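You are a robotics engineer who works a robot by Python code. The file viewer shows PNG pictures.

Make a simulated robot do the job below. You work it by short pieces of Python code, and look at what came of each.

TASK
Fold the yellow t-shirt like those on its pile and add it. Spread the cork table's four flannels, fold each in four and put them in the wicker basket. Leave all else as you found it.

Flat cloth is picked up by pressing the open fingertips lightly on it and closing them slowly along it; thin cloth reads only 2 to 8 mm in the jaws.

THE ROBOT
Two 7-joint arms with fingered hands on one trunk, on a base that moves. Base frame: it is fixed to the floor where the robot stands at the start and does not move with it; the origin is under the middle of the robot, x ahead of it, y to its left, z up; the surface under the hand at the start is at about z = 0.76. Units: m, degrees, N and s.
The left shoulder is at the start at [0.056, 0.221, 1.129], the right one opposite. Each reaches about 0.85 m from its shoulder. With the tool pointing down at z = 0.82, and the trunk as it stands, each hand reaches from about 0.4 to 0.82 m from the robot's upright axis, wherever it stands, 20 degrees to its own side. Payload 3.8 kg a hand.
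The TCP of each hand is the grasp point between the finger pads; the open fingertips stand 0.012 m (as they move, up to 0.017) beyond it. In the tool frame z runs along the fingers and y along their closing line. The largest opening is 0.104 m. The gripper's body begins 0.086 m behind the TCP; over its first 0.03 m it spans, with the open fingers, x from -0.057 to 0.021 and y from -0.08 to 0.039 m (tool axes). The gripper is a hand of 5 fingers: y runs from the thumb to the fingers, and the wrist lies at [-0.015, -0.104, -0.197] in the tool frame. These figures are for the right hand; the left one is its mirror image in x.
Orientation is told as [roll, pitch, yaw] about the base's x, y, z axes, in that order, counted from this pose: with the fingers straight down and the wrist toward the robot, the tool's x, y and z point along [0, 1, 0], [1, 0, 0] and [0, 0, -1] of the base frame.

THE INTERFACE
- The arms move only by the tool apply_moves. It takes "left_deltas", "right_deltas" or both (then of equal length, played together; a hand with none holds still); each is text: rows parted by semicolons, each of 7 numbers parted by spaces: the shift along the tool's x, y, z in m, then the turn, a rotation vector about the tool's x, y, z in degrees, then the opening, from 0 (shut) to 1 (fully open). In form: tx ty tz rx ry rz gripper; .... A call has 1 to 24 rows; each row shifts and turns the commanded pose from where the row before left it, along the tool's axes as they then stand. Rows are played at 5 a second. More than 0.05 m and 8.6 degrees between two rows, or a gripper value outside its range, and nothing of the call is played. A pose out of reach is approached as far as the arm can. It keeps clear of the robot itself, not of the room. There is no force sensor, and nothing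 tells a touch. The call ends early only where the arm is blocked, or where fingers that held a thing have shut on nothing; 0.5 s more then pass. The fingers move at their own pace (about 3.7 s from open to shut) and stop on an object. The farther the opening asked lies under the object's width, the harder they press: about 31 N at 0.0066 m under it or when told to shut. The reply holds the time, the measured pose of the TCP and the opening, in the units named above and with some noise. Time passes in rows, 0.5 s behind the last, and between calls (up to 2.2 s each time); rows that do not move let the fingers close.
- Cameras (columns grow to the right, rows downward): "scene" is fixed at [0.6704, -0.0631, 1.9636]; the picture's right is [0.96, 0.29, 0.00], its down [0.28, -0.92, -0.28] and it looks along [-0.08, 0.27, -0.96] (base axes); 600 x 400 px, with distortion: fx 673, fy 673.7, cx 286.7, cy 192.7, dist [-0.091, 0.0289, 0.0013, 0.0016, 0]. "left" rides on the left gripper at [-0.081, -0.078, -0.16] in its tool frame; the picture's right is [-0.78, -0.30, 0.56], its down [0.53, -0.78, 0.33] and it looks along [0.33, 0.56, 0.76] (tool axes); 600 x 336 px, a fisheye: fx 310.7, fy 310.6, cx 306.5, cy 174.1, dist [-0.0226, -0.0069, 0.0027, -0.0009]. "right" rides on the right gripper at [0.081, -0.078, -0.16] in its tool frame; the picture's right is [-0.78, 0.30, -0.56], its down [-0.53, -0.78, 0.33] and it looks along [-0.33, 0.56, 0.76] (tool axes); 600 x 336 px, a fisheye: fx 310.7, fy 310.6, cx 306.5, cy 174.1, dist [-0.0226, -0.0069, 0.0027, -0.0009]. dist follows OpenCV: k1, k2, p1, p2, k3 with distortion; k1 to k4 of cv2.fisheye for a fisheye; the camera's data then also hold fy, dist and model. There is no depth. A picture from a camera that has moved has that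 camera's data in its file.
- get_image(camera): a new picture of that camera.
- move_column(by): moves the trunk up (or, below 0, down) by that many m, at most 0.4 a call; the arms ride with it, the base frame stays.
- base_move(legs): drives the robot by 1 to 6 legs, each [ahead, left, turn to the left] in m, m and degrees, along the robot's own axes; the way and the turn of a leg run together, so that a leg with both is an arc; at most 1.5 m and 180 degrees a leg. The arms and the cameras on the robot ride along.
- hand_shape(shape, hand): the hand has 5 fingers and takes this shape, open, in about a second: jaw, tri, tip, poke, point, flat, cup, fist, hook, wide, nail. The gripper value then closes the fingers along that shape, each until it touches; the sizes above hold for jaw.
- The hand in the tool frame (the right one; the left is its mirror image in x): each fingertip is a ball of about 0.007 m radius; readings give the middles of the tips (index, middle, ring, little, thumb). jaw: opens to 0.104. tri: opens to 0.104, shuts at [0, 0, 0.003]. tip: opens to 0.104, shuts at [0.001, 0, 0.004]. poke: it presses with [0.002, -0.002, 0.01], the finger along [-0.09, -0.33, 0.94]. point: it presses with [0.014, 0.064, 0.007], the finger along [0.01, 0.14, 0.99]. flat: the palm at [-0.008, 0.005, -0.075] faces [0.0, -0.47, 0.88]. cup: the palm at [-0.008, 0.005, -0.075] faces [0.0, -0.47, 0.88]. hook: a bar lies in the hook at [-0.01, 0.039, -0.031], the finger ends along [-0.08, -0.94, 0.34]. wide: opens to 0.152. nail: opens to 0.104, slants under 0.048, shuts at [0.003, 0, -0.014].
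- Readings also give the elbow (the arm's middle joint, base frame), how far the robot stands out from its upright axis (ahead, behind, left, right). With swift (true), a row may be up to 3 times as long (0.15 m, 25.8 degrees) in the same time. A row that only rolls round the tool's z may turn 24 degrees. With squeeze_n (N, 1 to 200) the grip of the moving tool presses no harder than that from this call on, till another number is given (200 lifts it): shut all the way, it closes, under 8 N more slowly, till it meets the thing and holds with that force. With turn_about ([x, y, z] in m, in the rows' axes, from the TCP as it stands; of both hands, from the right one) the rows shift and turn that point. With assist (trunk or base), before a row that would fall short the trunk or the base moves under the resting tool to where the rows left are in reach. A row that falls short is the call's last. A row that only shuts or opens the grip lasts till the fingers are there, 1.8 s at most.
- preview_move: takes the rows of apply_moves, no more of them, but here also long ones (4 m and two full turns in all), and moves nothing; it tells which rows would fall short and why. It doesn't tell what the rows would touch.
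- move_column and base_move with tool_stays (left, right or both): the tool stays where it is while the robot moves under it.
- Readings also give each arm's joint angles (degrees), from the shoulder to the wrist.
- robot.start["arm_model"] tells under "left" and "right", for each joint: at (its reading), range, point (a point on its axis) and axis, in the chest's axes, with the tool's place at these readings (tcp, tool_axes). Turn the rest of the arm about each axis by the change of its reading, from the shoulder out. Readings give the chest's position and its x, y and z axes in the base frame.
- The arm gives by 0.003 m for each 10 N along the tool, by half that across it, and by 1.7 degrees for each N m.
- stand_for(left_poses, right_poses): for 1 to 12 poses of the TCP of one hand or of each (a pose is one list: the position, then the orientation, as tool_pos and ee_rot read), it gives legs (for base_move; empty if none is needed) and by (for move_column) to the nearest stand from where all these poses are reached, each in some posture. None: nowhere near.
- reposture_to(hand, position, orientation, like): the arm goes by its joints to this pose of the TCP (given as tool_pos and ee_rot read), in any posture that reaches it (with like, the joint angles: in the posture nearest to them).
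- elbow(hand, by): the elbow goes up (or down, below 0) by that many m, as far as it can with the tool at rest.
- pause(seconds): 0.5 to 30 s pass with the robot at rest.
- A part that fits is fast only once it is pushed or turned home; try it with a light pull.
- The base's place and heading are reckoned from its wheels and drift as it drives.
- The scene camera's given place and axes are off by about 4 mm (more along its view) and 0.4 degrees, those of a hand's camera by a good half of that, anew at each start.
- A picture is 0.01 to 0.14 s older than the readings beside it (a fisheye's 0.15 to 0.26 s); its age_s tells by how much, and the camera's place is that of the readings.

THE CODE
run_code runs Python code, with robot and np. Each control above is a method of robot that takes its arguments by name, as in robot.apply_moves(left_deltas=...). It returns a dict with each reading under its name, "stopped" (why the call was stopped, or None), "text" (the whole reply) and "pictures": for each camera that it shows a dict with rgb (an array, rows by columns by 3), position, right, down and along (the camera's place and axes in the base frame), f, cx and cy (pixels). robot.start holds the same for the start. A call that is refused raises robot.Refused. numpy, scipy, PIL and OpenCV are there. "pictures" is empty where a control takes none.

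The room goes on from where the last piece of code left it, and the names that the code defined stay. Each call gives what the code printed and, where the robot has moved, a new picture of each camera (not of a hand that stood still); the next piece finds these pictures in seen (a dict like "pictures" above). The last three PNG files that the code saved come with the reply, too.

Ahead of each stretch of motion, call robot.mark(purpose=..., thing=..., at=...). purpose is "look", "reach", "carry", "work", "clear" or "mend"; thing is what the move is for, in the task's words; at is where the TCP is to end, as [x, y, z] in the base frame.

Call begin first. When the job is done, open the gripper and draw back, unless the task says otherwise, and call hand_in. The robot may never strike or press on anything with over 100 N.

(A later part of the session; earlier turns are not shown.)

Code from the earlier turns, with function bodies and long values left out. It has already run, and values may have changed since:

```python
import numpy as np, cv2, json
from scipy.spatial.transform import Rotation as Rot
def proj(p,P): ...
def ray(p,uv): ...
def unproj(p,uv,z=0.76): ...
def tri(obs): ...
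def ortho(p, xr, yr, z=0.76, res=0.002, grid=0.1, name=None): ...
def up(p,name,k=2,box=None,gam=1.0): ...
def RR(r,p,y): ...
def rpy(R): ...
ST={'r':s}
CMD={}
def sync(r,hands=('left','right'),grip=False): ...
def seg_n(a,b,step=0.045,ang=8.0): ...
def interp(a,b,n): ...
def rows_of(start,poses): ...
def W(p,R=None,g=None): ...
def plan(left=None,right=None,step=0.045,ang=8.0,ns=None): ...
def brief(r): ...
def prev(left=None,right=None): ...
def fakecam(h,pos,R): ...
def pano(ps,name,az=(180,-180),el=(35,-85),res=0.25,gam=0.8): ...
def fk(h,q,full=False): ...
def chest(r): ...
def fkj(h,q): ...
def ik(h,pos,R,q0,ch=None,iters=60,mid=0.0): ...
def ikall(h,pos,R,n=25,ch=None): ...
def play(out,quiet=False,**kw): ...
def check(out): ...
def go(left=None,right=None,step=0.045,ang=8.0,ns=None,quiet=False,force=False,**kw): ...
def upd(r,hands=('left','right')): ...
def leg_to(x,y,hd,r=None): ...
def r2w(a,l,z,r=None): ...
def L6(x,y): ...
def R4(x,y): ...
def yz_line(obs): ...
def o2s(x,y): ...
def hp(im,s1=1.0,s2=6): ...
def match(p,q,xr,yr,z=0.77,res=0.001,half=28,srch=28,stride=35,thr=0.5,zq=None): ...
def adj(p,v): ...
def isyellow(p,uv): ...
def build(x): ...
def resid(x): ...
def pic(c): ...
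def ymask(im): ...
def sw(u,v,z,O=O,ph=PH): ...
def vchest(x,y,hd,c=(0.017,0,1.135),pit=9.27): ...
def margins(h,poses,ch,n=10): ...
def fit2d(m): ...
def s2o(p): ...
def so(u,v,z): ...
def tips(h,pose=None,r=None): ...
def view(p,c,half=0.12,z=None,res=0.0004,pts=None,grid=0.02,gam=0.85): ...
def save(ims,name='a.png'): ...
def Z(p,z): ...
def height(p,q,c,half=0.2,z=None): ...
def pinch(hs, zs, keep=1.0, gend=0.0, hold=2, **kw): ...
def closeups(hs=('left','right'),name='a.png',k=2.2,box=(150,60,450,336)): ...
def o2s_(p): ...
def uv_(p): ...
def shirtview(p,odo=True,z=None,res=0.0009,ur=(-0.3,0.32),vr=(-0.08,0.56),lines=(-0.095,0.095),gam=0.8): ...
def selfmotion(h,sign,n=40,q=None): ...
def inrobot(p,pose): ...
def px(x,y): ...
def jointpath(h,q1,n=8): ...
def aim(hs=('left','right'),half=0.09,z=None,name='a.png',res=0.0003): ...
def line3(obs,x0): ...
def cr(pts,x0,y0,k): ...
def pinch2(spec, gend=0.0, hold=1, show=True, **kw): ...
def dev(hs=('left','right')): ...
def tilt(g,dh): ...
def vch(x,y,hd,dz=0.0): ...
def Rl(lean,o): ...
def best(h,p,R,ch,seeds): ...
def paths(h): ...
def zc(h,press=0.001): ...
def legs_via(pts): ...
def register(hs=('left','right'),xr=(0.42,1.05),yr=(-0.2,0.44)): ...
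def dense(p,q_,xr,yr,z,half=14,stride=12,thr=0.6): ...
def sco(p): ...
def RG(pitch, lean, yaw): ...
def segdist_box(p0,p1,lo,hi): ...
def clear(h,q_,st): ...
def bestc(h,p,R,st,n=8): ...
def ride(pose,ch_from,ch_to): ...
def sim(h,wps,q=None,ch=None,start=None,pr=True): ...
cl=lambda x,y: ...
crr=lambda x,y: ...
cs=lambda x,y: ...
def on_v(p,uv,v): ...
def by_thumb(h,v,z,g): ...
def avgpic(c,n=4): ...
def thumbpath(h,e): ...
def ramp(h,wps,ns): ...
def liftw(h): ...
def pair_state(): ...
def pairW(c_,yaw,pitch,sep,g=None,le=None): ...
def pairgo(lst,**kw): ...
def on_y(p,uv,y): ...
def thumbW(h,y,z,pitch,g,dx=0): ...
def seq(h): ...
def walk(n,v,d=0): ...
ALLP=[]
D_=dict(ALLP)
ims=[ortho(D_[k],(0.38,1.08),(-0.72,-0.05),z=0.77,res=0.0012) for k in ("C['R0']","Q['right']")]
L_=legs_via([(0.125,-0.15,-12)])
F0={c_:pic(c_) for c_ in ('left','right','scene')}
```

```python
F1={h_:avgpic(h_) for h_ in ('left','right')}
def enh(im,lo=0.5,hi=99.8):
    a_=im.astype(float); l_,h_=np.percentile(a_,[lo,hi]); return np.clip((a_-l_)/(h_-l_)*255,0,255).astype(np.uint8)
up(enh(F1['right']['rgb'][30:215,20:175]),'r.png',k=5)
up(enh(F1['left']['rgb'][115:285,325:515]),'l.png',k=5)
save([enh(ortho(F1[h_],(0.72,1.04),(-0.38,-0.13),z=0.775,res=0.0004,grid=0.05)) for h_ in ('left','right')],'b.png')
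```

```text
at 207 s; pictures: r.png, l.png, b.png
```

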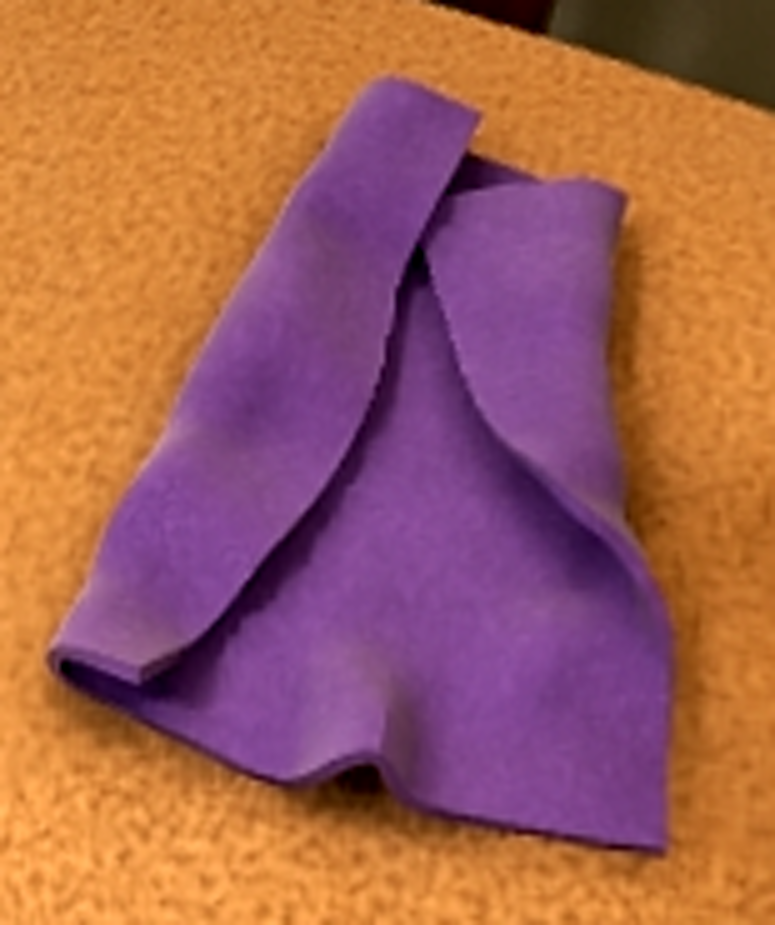

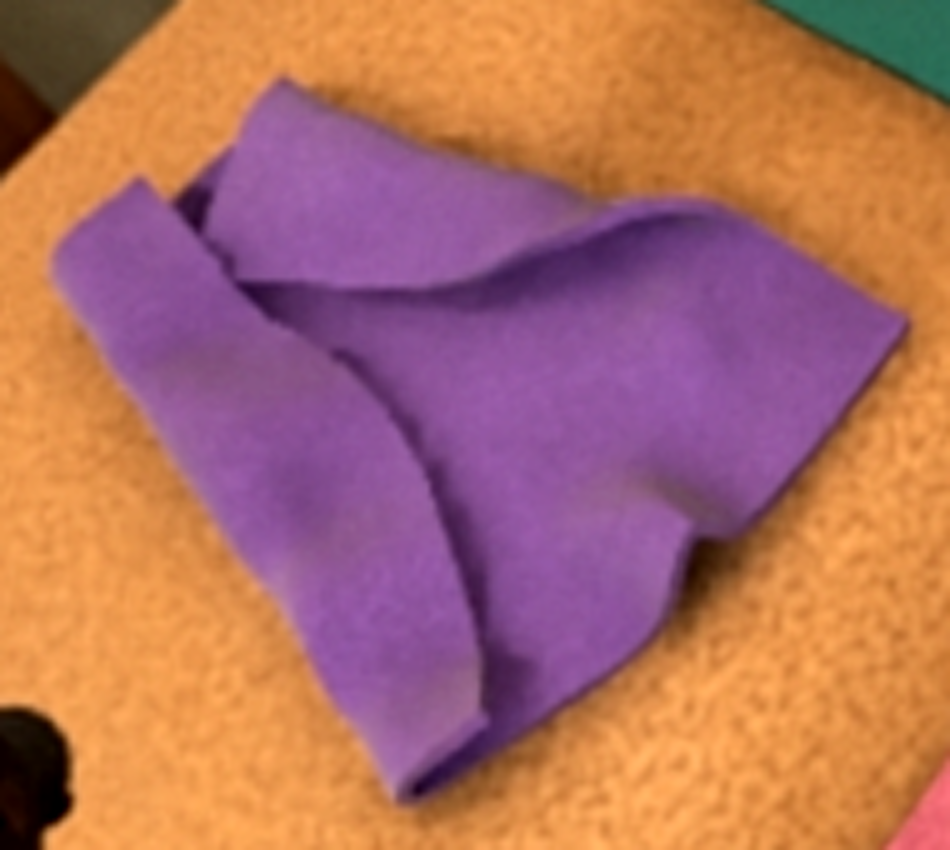

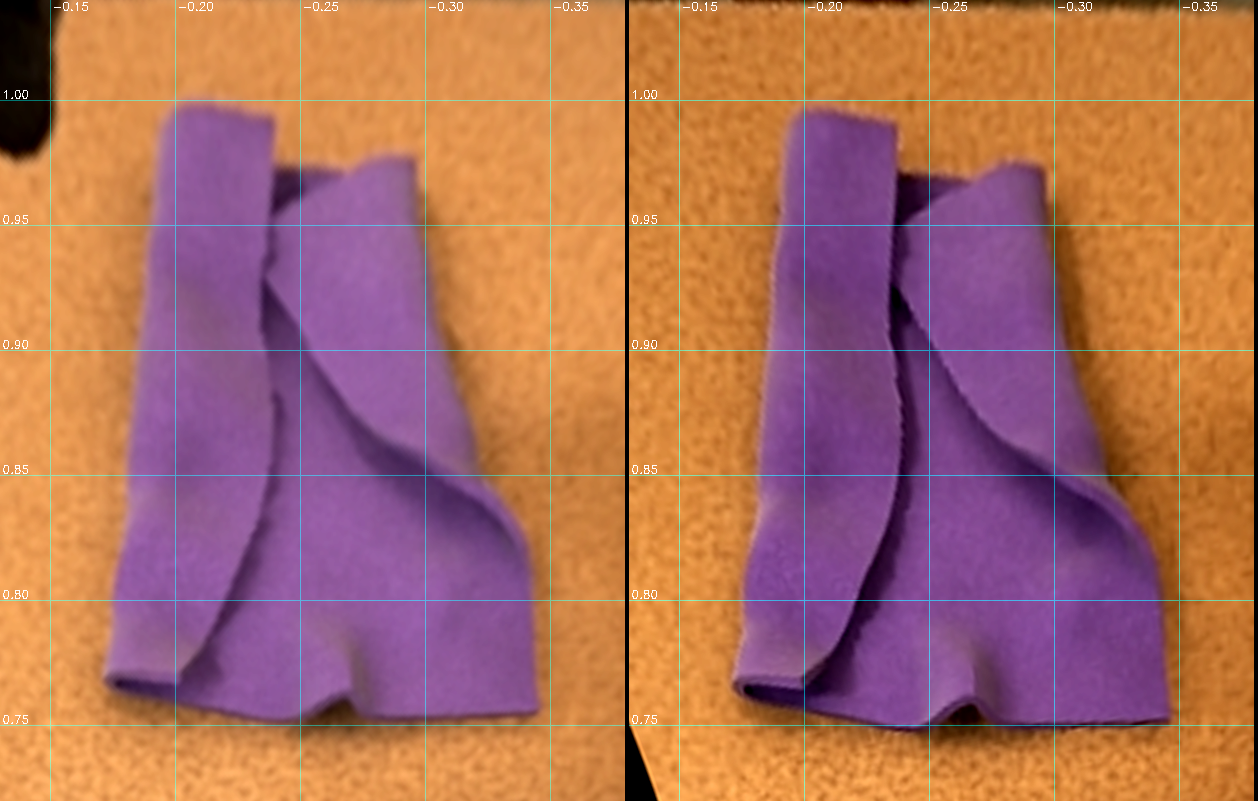

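```python
def zz(uv,off,k): return (np.array(uv,float)+0.5)/k-0.5+np.array(off)
ptsP={'NLcorner':((142,668),(487,716)),'ridge':((375,752),(693,520)),'NR':((667,850),(908,322)),'FL':((482,110),(143,178)),'foldNL':((50,662),(400,797)),'FRfold':((628,192),(283,77))}
for k_,(ur,ul) in ptsP.items():
    X_,e_=tri([(F1['right'],zz(ur,(20,30),5)),(F1['left'],zz(ul,(325,115),5))]); print(k_,X_.round(4),e_)
# teal corners
for k_,(ur,ul) in {'tNL':((392,419),(1069,293)),'tFL':((423,169),(847,157)),'tFR':((632,252),(988,14)),'tNR':((661,468),(1197,93)),'wFL':((399,507),(1140,335)),'pFR':((274,507),(1084,446))}.items():
    X_,e_=tri([(F1['right'],zz(ur,(0,0),2)),(F1['left'],zz(ul,(0,0),2))]); print(k_,X_.round(4),e_)
```

```text
NLcorner [ 0.7635 -0.2021  0.7857] [array([0.2, 0.1]), array([-0.2,  0.2])]
ridge [ 0.7579 -0.2684  0.7872] [array([ 0.9, -1.4]), array([0.6, 1.6])]
NR [ 0.7624 -0.3506  0.756 ] [array([ 0.6, -0.6]), array([0.2, 0.9])]
FL [ 0.9773 -0.2387  0.7878] [array([0.1, 0.2]), array([-0.2,  0.1])]
foldNL [ 0.7698 -0.1711  0.7678] [array([ 0.8, -1.2]), array([0.4, 1.4])]
FRfold [ 0.9819 -0.2965  0.7686] [array([ 0.4, -0.2]), array([0. , 0.5])]
tNL [ 0.755  -0.4089  0.7659] [array([ 0.4, -0.2]), array([-0. ,  0.5])]
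tFL [ 0.9959 -0.4206  0.767 ] [array([ 0.4, -0.3]), array([0.1, 0.5])]
tFR [ 0.9904 -0.662   0.763 ] [array([ 0.4, -0.3]), array([0.2, 0.6])]
tNR [ 0.7466 -0.6454  0.7671] [array([ 0.5, -0.3]), array([0.1, 0.7])]
wFL [ 0.6977 -0.4173  0.7568] [array([ 0.6, -0.5]), array([0.1, 0.8])]
pFR [ 0.6856 -0.3334  0.7602] [array([ 0.4, -0.3]), array([-0. ,  0.6])]
at 207 s; pictures: none, as the robot has not moved
```

```python
def tipm(h,g):
    y_=0.0075+0.052*g; s_=1 if h=='right' else -1
    return np.array([[0.006*s_,y_,0.004],[-0.011*s_,y_,0.004],[-0.028*s_,y_,0.0003],[-0.043*s_,y_,-0.012],[0,-y_,0.003]])
def atthumb(h,pt,R,g):
    if np.ndim(R)==1: R=RR(*R)
    return W(np.array(pt)-R@tipm(h,g)[4],R,g)
def atfing(h,pt,R,g):
    if np.ndim(R)==1: R=RR(*R)
    return W(np.array(pt)-R@tipm(h,g)[:2].mean(0),R,g)
def tipsW(h,w): return w[0]+tipm(h,w[2])@w[1].T
def rd(n=8,hs=('left','right')):
    rs=[robot.get_image(camera='scene') for _ in range(n)]
    out={}
    for h in hs:
        P_=np.array([r_[h+'_tool_pos'] for r_ in rs]); T_=np.array([r_[h+'_fingertips'] for r_ in rs]); O_=np.array([r_[h+'_ee_rot'] for r_ in rs])
        R_=RR(*O_.mean(0)); dr=np.degrees(Rot.from_matrix(CMD[h][1].T@R_).as_rotvec())
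        out[h]=dict(p=P_.mean(0),R=R_,tips=P_.mean(0)+T_.mean(0)@R_.T,w=np.mean([r_[h+'_width'] for r_ in rs]),T=T_.mean(0))
        print(h,'dev mm',((P_.mean(0)-CMD[h][0])*1000).round(2),'sd',(P_.std(0)*1000).round(2),'drot',dr.round(2),'w %.4f'%out[h]['w'],'tips(tool) mm',(T_.mean(0)[[0,1,4]]*1000).round(1).tolist(),'tip z',out[h]['tips'][[0,1,2,4],2].round(4))
    return out
r_=robot.get_image(camera='scene'); print(list(r_.keys()))
try: o_=rd()
except Exception as e: print('ERR',e)
Rs=RR(0,tilt(0.5,0.005),-15)
wl=[atthumb('left',(0.778,-0.226,0.83),Rs,0.5),atthumb('left',(0.778,-0.226,0.779),Rs,0.5),atthumb('left',(0.778,-0.135,0.779),Rs,0.5)]
print(tipsW('left',wl[1]).round(3))
sim('left',wl)
wr=[W((0.74,-0.45,0.88),(0,-10,15),0.5),W((0.785,-0.325,0.78),(0,-3,20),0.5)]
sim('right',wr);
```

```text
['stopped', 'text', 'taken', 'pictures']
ERR 'left_tool_pos'
[[ 0.841 -0.249  0.784]
 [ 0.845 -0.233  0.784]
 [ 0.849 -0.216  0.788]
 [ 0.852 -0.201  0.8  ]
 [ 0.778 -0.226  0.779]]
   left [ 0.81  -0.235  0.836] [ 98  31 -82  86  48 -69  58] err 0.000 marg 35 elbow [0.54 0.1  1.01] ymax 0.17
   left [ 0.81  -0.235  0.785] [ 94  31 -85  85  44 -64  61] err 0.000 marg 48 elbow [0.54 0.1  0.99] ymax 0.10
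   left [ 0.81  -0.144  0.785] [ 93  47 -84  95  47 -60  57] err 0.000 marg 48 elbow [0.51 0.18 0.99] ymax 0.18
   right [ 0.74 -0.45  0.88] [ 69  35 -35  94  53 -73   7] err 0.000 marg 10 elbow [ 0.33 -0.59  0.91] ymax -0.57
   right [ 0.785 -0.325  0.78 ] [ 72  15 -48  74  44 -67   7] err 0.000 marg 38 elbow [ 0.39 -0.5   0.9 ] ymax -0.50
at 207 s; pictures: none, as the robot has not moved
```

```python
robot.mark(purpose='reach',thing='purple flannel',at=[0.81,-0.238,0.785])
go(left=[atthumb('left',(0.778,-0.229,0.81),Rs,0.5)],right=[W((0.745,-0.46,0.86),(0,-12,20),0.5)])
G_=aim(half=0.13,res=0.0004,z=0.775)
up(G_['right'],'r.png'); up(G_['left'],'l.png')
```

```text
t 209.2 stopped: None | base [0.1213, -0.1542, -13.2] trunk [-0.13, 0.326]
  left [0.8088, -0.2379, 0.817] [0.1, -5.3, -14.9] w 0.0503 q [96.5, 30.7, -83.1, 85.5, 46.3, -67.2, 59.6]
  right [0.744, -0.4609, 0.8602] [-0.2, -12.0, 20.1] w 0.0496 q [66.3, 35.6, -33.6, 90.8, 57.3, -67.4, -2.8]
at 209 s; pictures: scene, right, left, a.png, r.png, l.png
```

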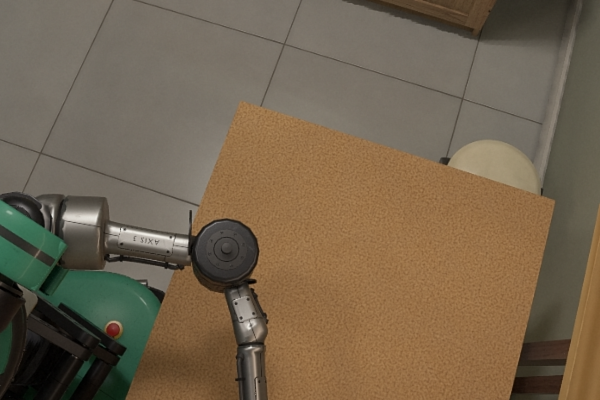

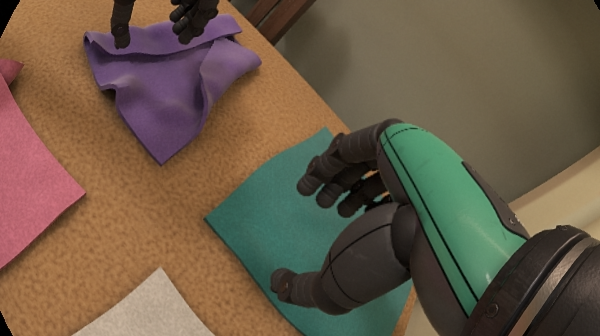

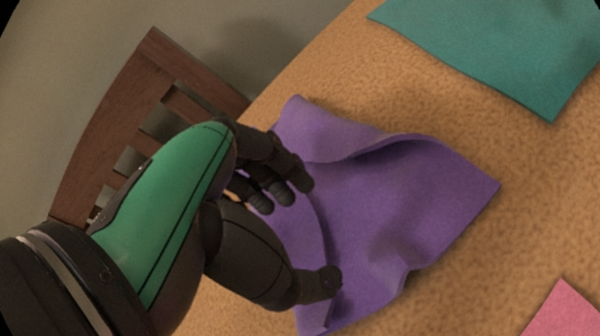

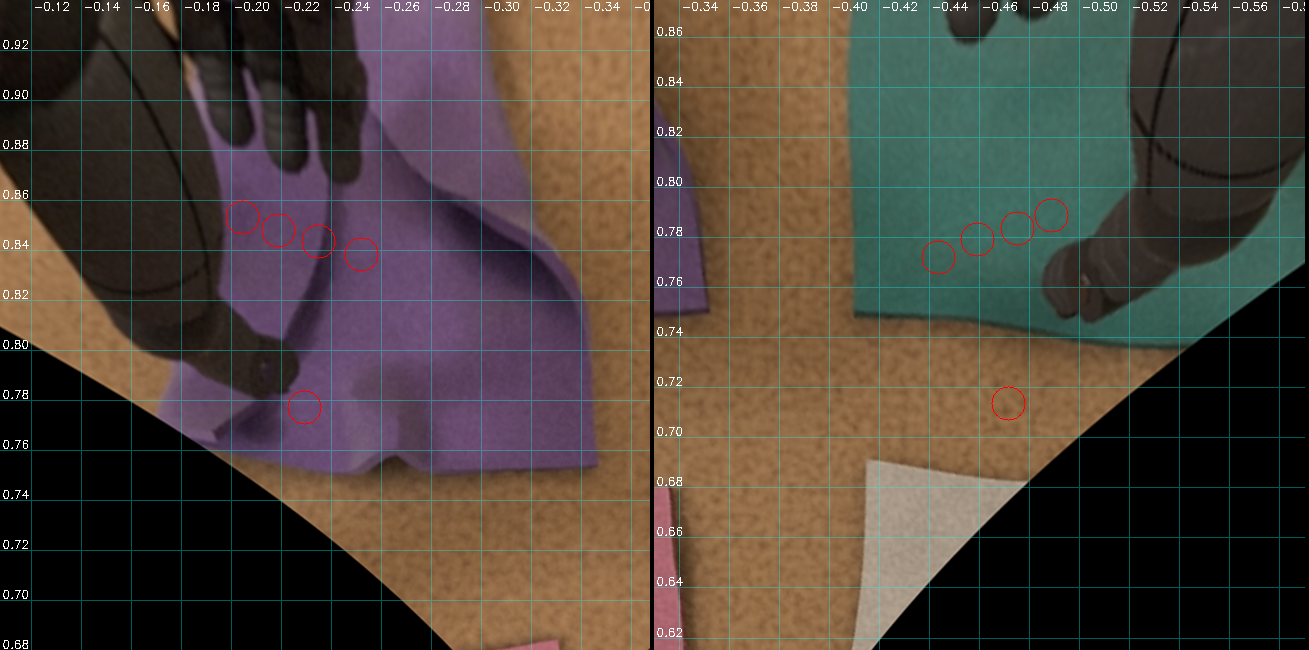

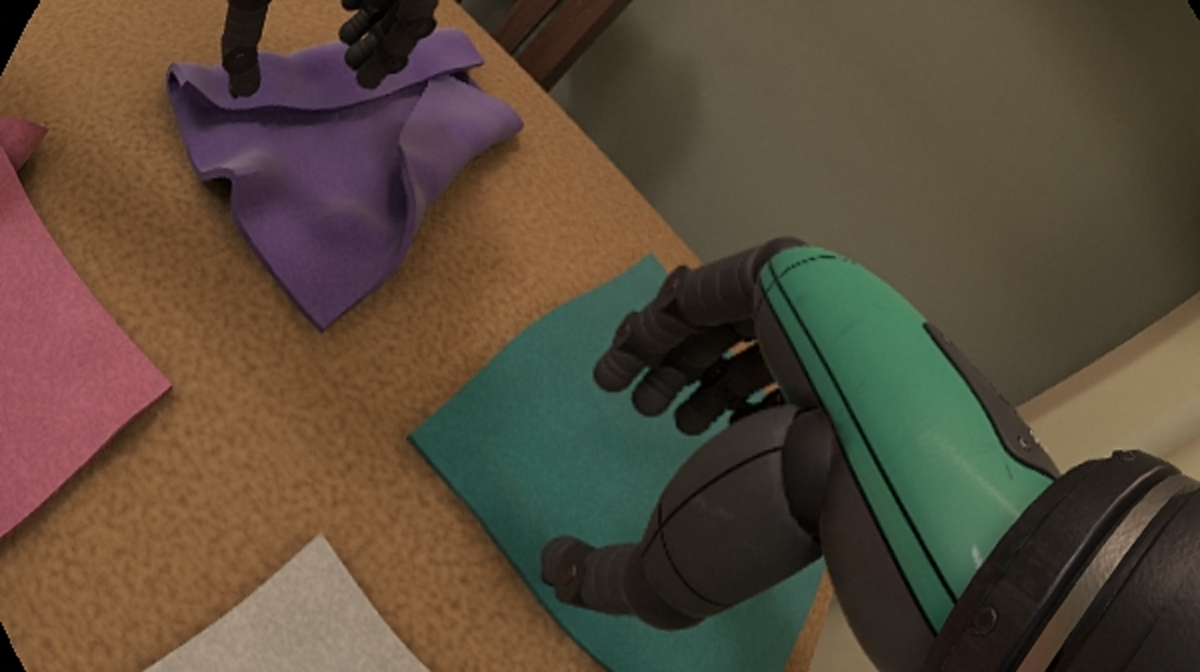

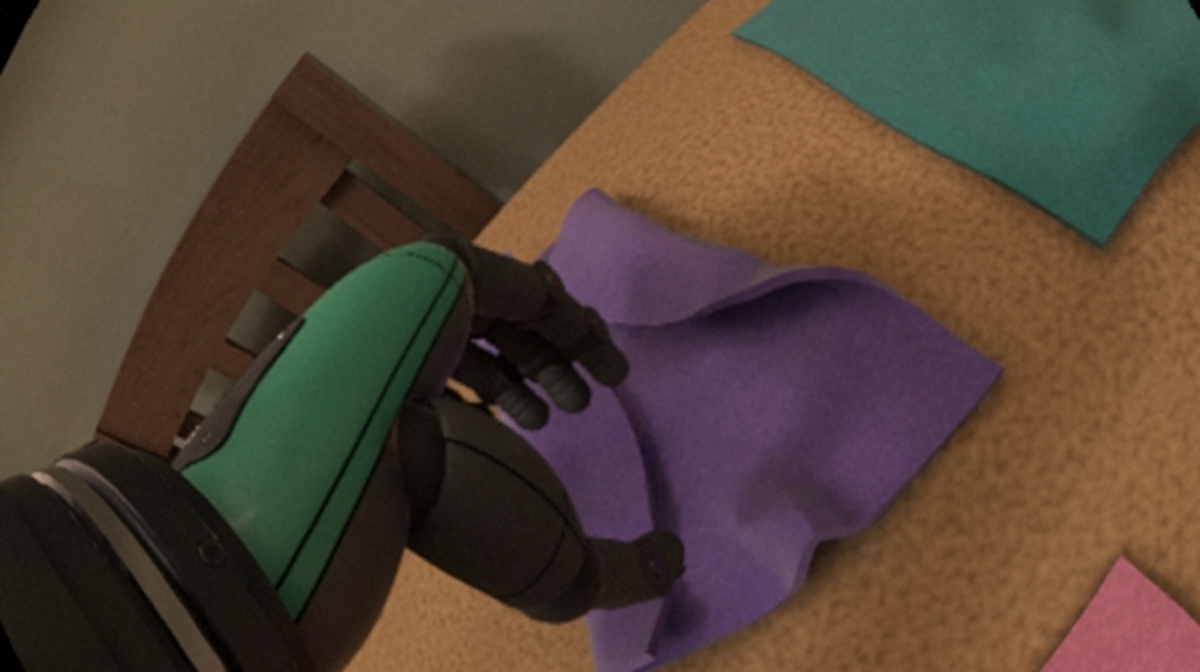

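```python
robot.mark(purpose='work',thing='purple flannel',at=[0.807,-0.15,0.785])
go(left=[atthumb('left',(0.775,-0.227,0.779),Rs,0.5),atthumb('left',(0.775,-0.14,0.779),Rs,0.5)],ns=[2,6])
dev(('left',))
G_=aim(hs=('left',),half=0.13,res=0.0004,z=0.772); G_['right']=pic('right')
up(G_['right'],'r.png',k=4,box=(0,0,300,200)); up(G_['left'],'l.png')
```

```text
t 211.2 stopped: None | base [0.1213, -0.1543, -13.2] trunk [-0.13, 0.326]
  left [0.807, -0.1488, 0.7851] [0.2, -5.4, -15.0] w 0.0503 q [92.8, 46.1, -83.6, 95.7, 45.8, -61.3, 57.5]
  right [0.7445, -0.4601, 0.8602] [-0.2, -12.0, 19.9] w 0.0496 q [66.6, 35.6, -33.5, 91.1, 57.2, -67.7, -2.4]
left meas-cmd mm [ 0.  -0.2  0. ] w 0.0503 [[-0.0063, 0.032, 0.0034], [0.0116, 0.0325, 0.0039], [0.0, -0.0336, 0.0036]]
at 211 s; pictures: scene, left, a.png, r.png, l.png
```

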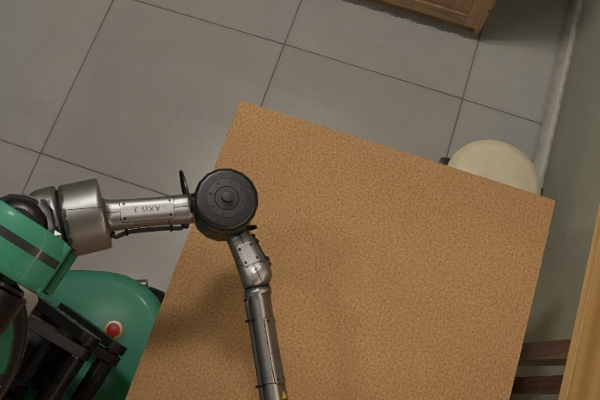

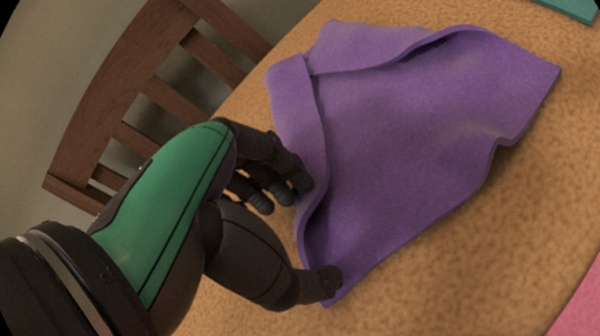

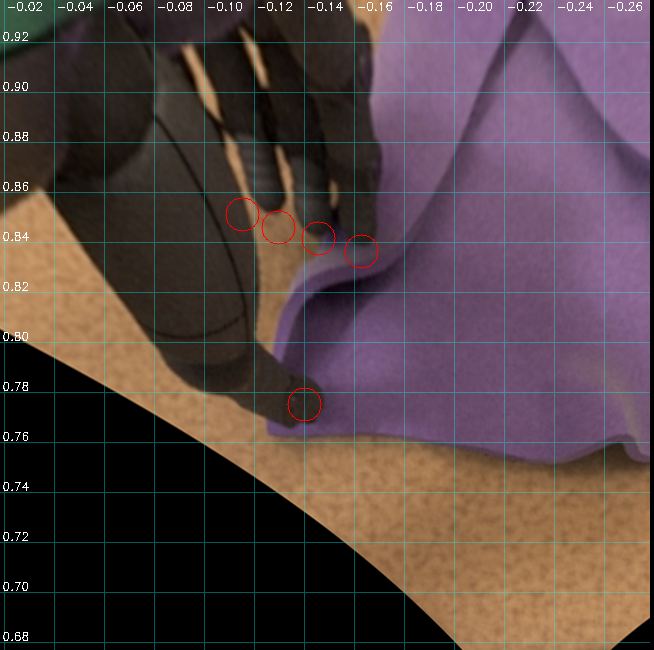

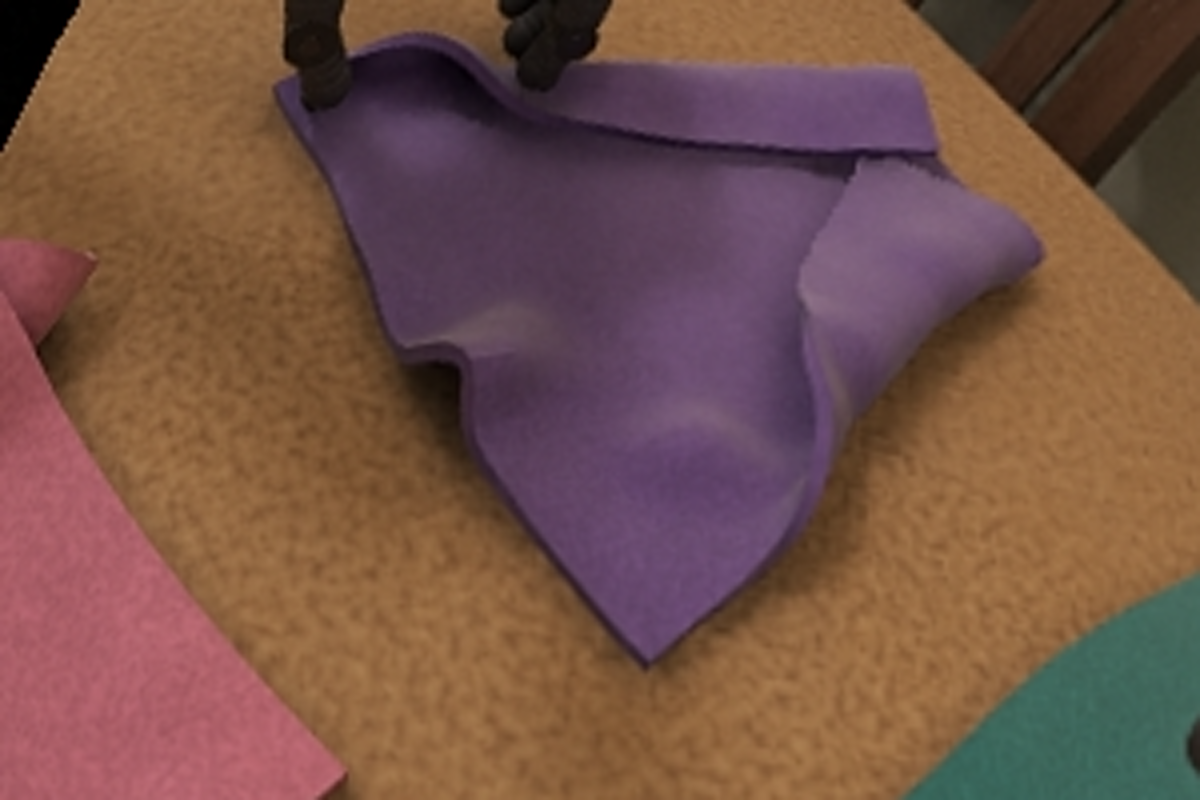

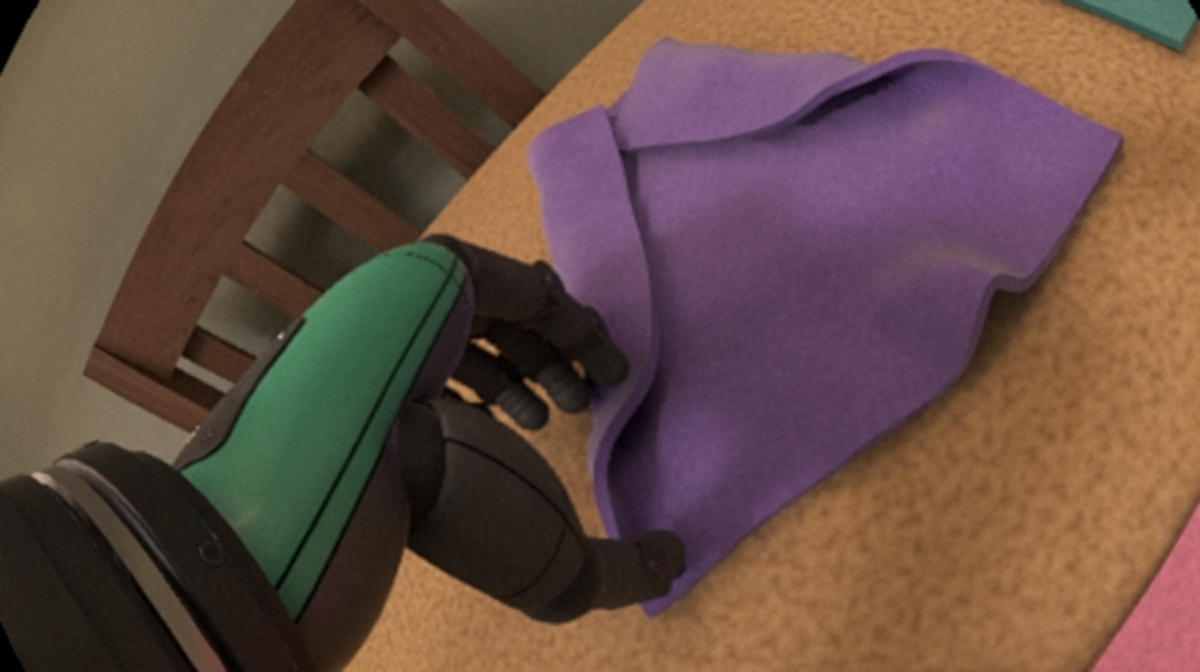

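```python
g0=0.42
RL=RR(0,tilt(g0,0.002),-20); RRt=RR(0,tilt(g0,0.002),20)
wl=[atthumb('left',(0.762,-0.165,0.80),RL,g0),atthumb('left',(0.748,-0.178,0.785),RL,g0),atthumb('left',(0.750,-0.165,0.778),RL,g0),atthumb('left',(0.753,-0.143,0.777),RL,g0)]
wr=[atthumb('right',(0.735,-0.40,0.83),RRt,g0),atthumb('right',(0.742,-0.36,0.81),RRt,g0),atthumb('right',(0.746,-0.335,0.795),RRt,g0),atthumb('right',(0.746,-0.331,0.777),RRt,g0)]
print(tipsW('left',wl[-1]).round(4)); print(tipsW('right',wr[-1]).round(4))
robot.mark(purpose='reach',thing='purple flannel',at=list(wr[-1][0]))
go(left=wl,right=wr,ns=[2,1,1,2],squeeze_n=10)
dev()
G_=aim(half=0.09,z=0.769)
up(G_['right'],'r.png'); up(G_['left'],'l.png')
```

```text
[[ 0.8061 -0.1687  0.7792]
 [ 0.8119 -0.1527  0.7792]
 [ 0.8175 -0.1367  0.7828]
 [ 0.822  -0.1224  0.7951]
 [ 0.753  -0.143   0.777 ]]
[[ 0.7991 -0.3053  0.7792]
 [ 0.8049 -0.3213  0.7792]
 [ 0.8105 -0.3373  0.7828]
 [ 0.815  -0.3516  0.7951]
 [ 0.746  -0.331   0.777 ]]
t 213.0 stopped: None | base [0.1213, -0.1543, -13.2] trunk [-0.13, 0.326]
  left [0.78, -0.1536, 0.7811] [0.2, -3.2, -19.9] w 0.0428 q [92.7, 48.1, -84.0, 99.9, 49.0, -61.0, 54.0]
  right [0.7732, -0.3214, 0.7818] [0.1, -3.0, 19.8] w 0.0435 q [70.6, 16.3, -47.1, 78.4, 42.5, -68.8, 8.7]
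left meas-cmd mm [-0.4 -0.6 -0.5] w 0.0428 [[-0.0067, 0.0287, 0.0037], [0.0107, 0.0294, 0.0037], [0.0004, -0.0291, 0.0035]]
right meas-cmd mm [-0.2 -0.4  0.2] w 0.0435 [[0.0057, 0.0286, 0.0043], [-0.0107, 0.0291, 0.004], [0.0003, -0.0295, 0.0036]]
at 213 s; pictures: scene, right, left, a.png, r.png, l.png
```

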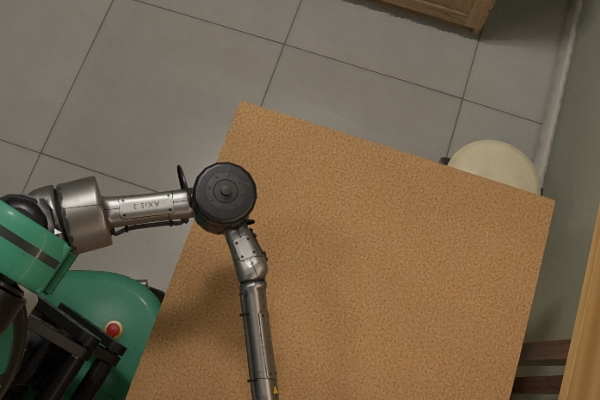

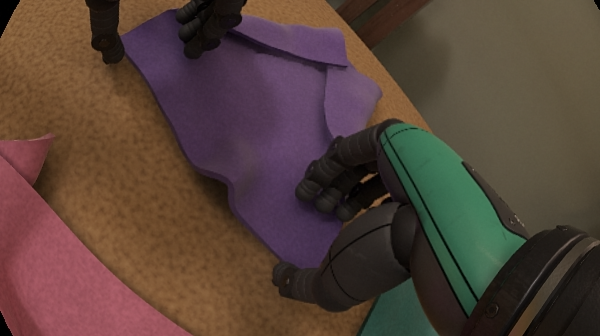

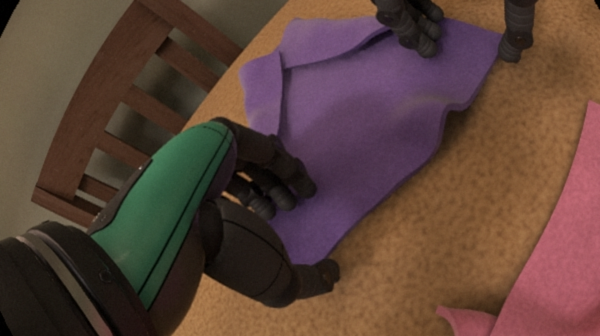

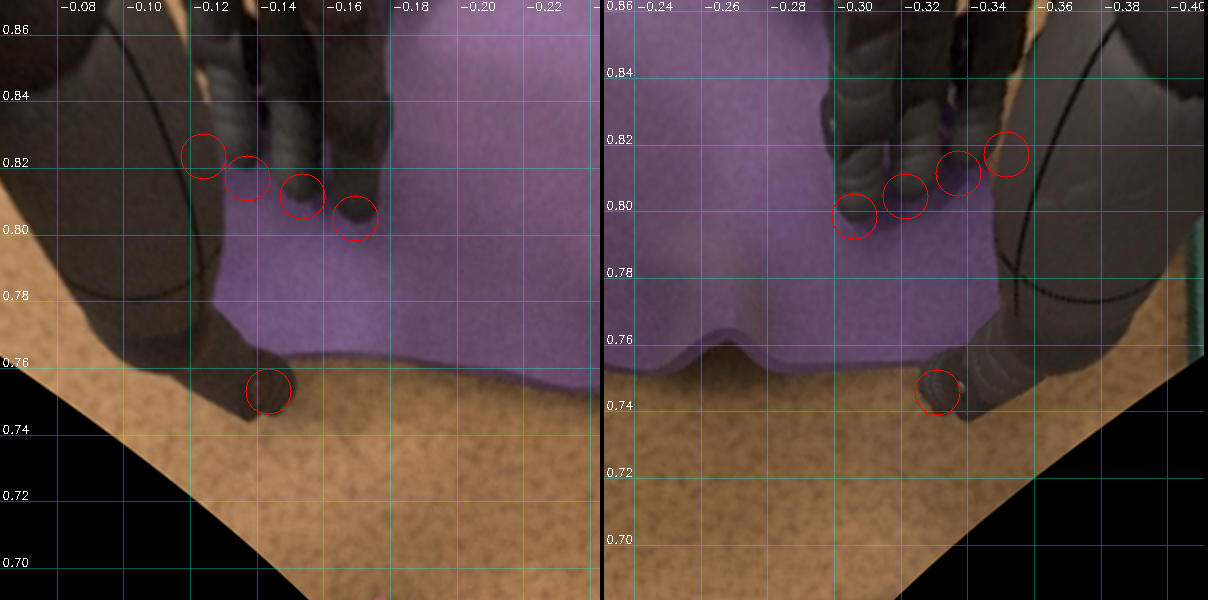

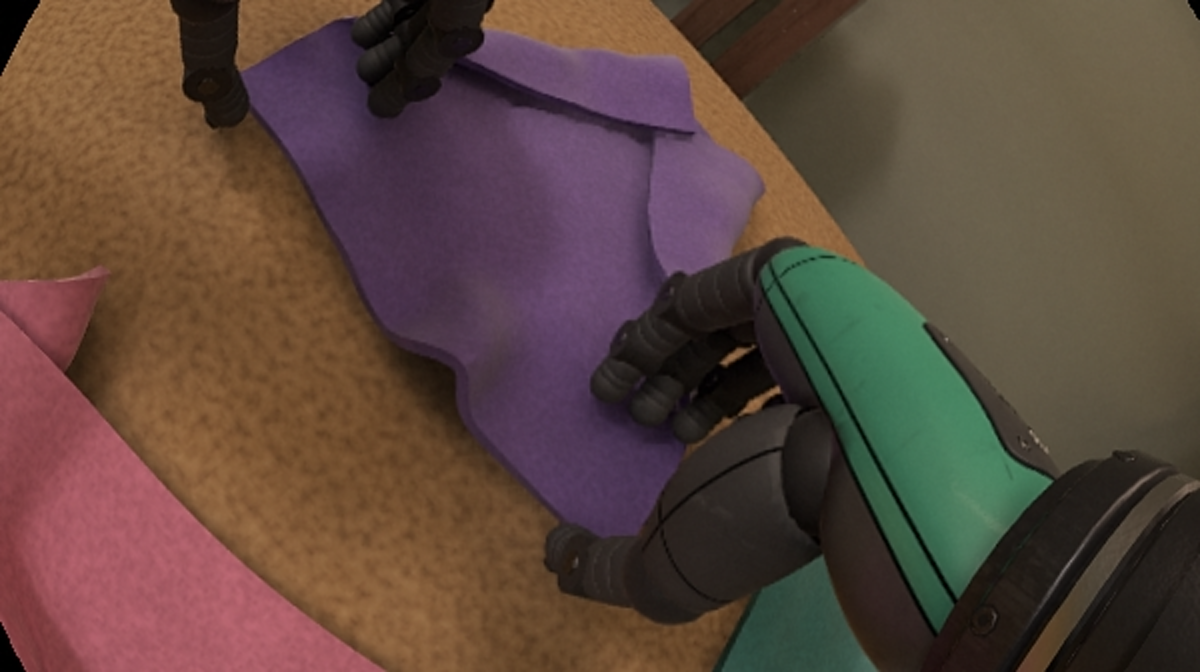

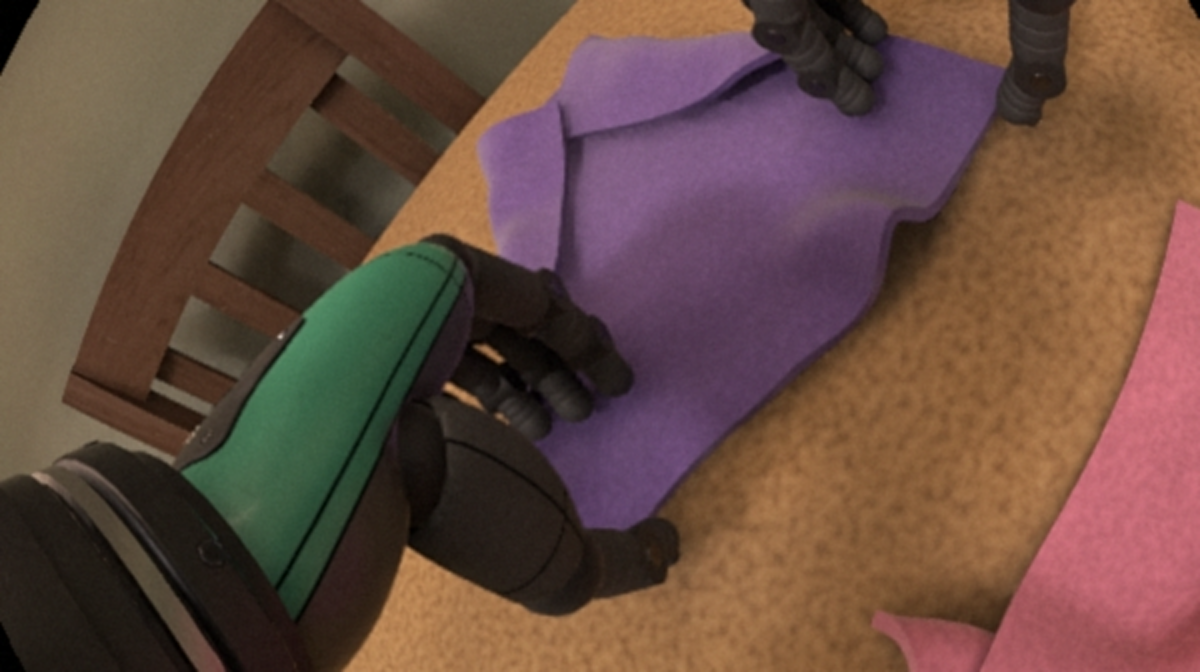

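```python
def nudge(dz,hs=('left','right'),dxy=(0,0),n=1):
    if not isinstance(dz,dict): dz={h:dz for h in hs}
    r=go(**{h:[W(CMD[h][0]+np.array([dxy[0],dxy[1],dz[h]]))] for h in dz},quiet=True,ns=[n]); dv(tuple(dz)); return r
def dv(hs=('left','right')):
    r=ST['r']
    for h in hs:
        R_=RR(*r[h+'_ee_rot']); dr=np.degrees(Rot.from_matrix(CMD[h][1].T@R_).as_rotvec())
        print(h,'cmd',CMD[h][0].round(4),'dev',((np.array(r[h+'_tool_pos'])-CMD[h][0])*1000).round(1),'drot',dr.round(1),'w',r[h+'_width'],'tips',(np.array(r[h+'_fingertips'])[[0,1,4]]*1000).round(1).tolist(),'z',tips(h)[[0,1,2,4],2].round(4))
nudge(-0.0035)
G_=closeups()
```

```text
left cmd [ 0.7804 -0.153   0.7781] dev [ 0.1 -0.5  0.5] drot [-0.1  0.3 -0.1] w 0.0425 tips [[-6.7, 28.7, 3.7], [10.7, 29.4, 3.7], [0.4, -29.1, 3.5]] z [0.7765 0.7766 0.7803 0.7735]
right cmd [ 0.7734 -0.321   0.7781] dev [-0.5 -0.9  1.1] drot [-0.   0.1  0.2] w 0.0435 tips [[5.9, 28.9, 4.5], [-10.7, 29.1, 4.0], [0.3, -29.5, 3.6]] z [0.7763 0.7768 0.7812 0.774 ]
at 214 s; pictures: scene, a.png
```

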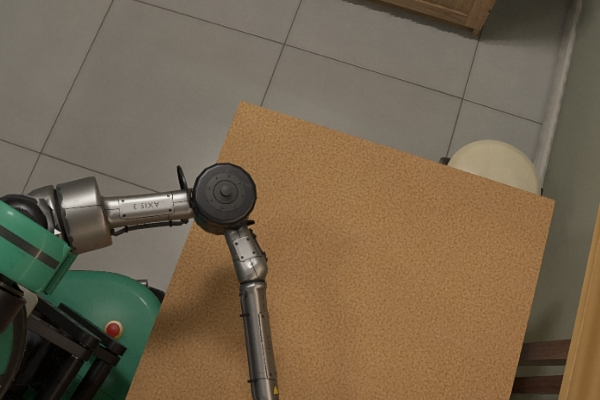

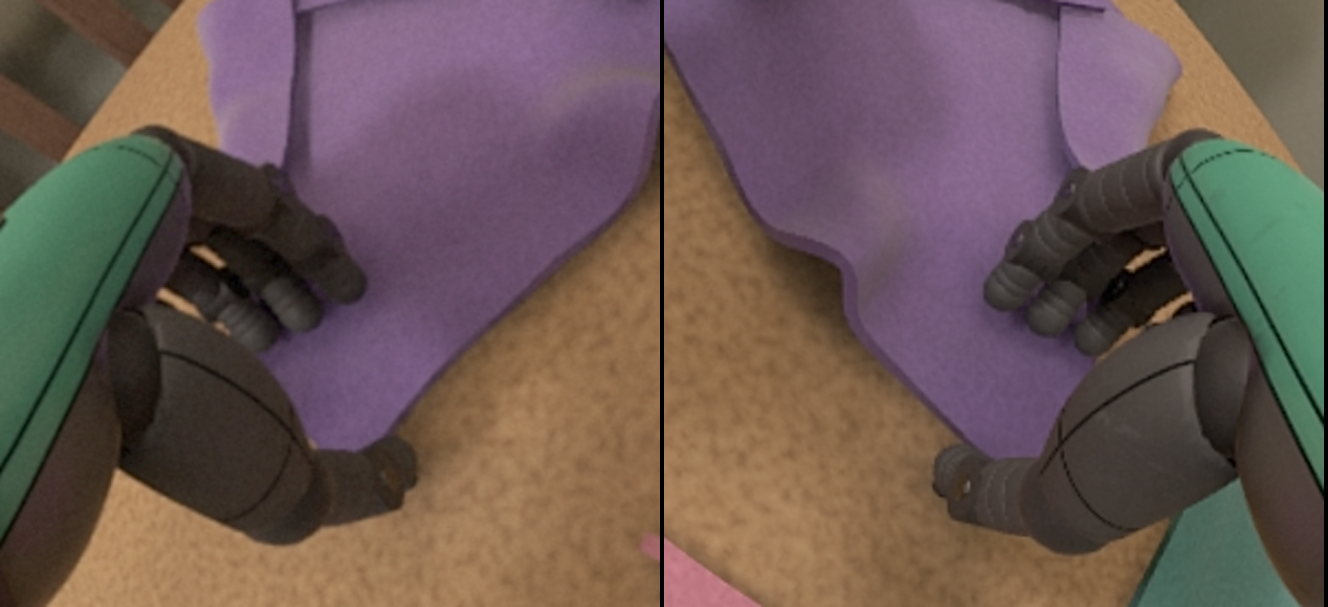

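```python
robot.mark(purpose='work',thing='purple flannel',at=[0.773,-0.321,0.777])
SP={'left':dict(z=0.7770,yaw=-20,dh=0.0015,keep=0),'right':dict(z=0.7774,yaw=20,dh=0.0015,keep=0)}
def pinch3(spec,gend=0.0,hold=1,dg=0.045,**kw):
    out={}; n=max(int(np.ceil(max(abs(CMD[h][2]-gend) for h in spec)/dg)),1)
    for h,S_ in spec.items():
        p,R,g=CMD[h]; a=np.radians(S_['yaw']); y=np.array([np.cos(a),np.sin(a),0]); out[h]=[]
        for i in range(1,n+1):
            gi=g+(gend-g)*i/n; q=p+y*S_['keep']*(g-max(gi,0.03))*0.104/2; q[2]=S_['z']
            dh=S_['dh']*min(1,max(gi,0.0)/0.2)
            pit=-np.degrees(np.arcsin(np.clip((dh+0.0007)/(0.015+0.104*max(gi,0.1)),-0.3,0.3)))
            out[h].append([q,RR(S_.get('roll',0),pit,S_['yaw']),gi])
        out[h]+=[out[h][-1]]*hold
    r=play(out,quiet=True,**kw); dv(tuple(spec)); return r
pinch3(SP,gend=0.18,hold=0,squeeze_n=10)
G_=closeups()
```

```text
left cmd [ 0.7804 -0.153   0.777 ] dev [-0.4 -0.5  0.5] drot [-0.2 -0.2 -0.2] w 0.0218 tips [[-6.0, 14.2, 2.0], [10.8, 17.1, 2.9], [-2.0, -6.9, 0.6]] z [0.7764 0.7757 0.7787 0.7765]
right cmd [ 0.7734 -0.321   0.7774] dev [-0.6 -1.   1.3] drot [0.2 0.1 0.2] w 0.0214 tips [[6.4, 14.4, 3.0], [-10.6, 17.0, 3.4], [0.4, -7.9, 0.0]] z [0.7765 0.7763 0.7795 0.7782]
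at 215 s; pictures: scene, right, left, a.png
```

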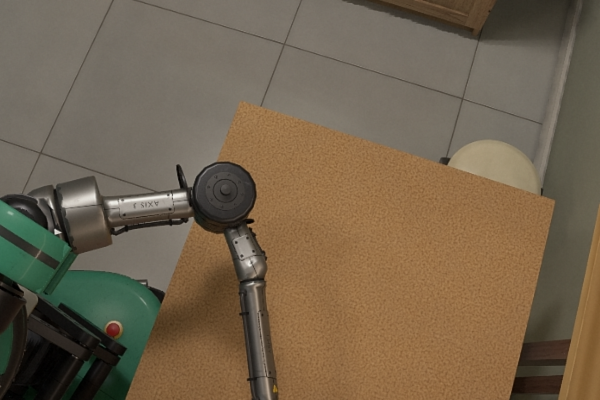

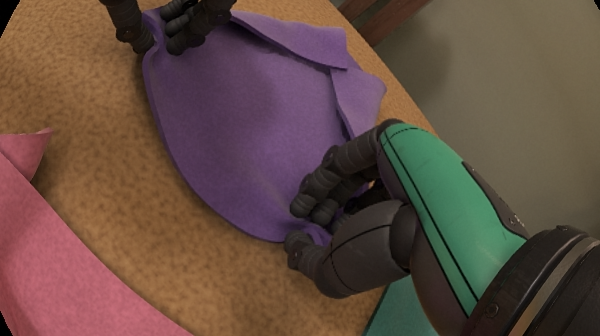

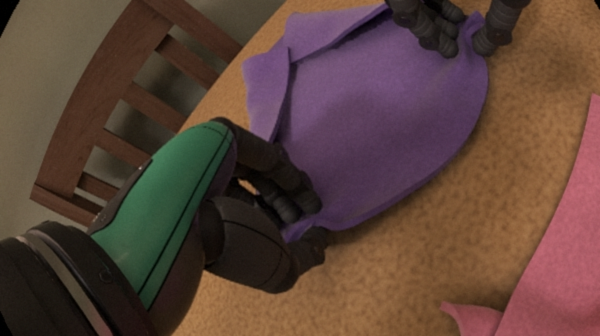

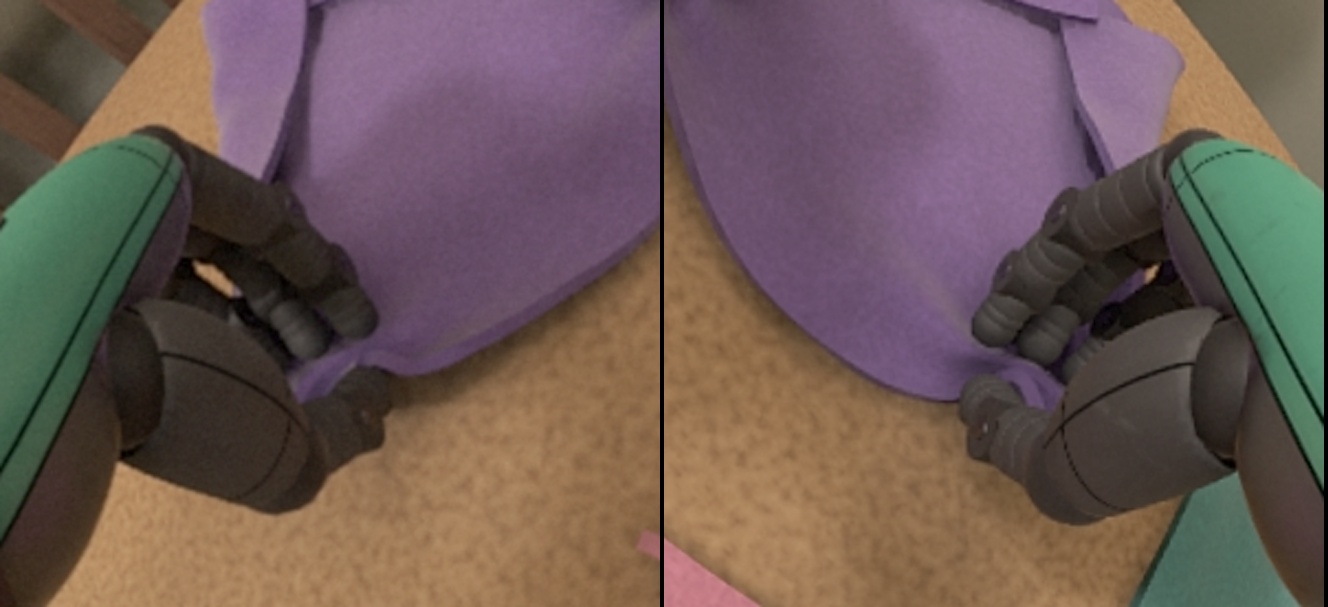

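```python
pinch3(SP,gend=0.0,hold=1,dg=0.06,squeeze_n=10)
G_=closeups()
```

```text
left cmd [ 0.7804 -0.153   0.777 ] dev [ 0.3 -1.1  0.9] drot [-0.3  0.1 -0.1] w 0.0133 tips [[-5.9, 12.0, 3.5], [10.8, 12.9, 3.1], [-1.2, -5.3, 0.4]] z [0.7748 0.7752 0.7773 0.7773]
right cmd [ 0.7734 -0.321   0.7774] dev [-0.2 -0.6  1.7] drot [-0.1  0.2  0.1] w 0.0153 tips [[5.9, 11.7, 3.2], [-10.7, 14.3, 3.5], [1.1, -6.5, -0.4]] z [0.7763 0.776  0.7793 0.7793]
at 217 s; pictures: scene, right, left, a.png
```

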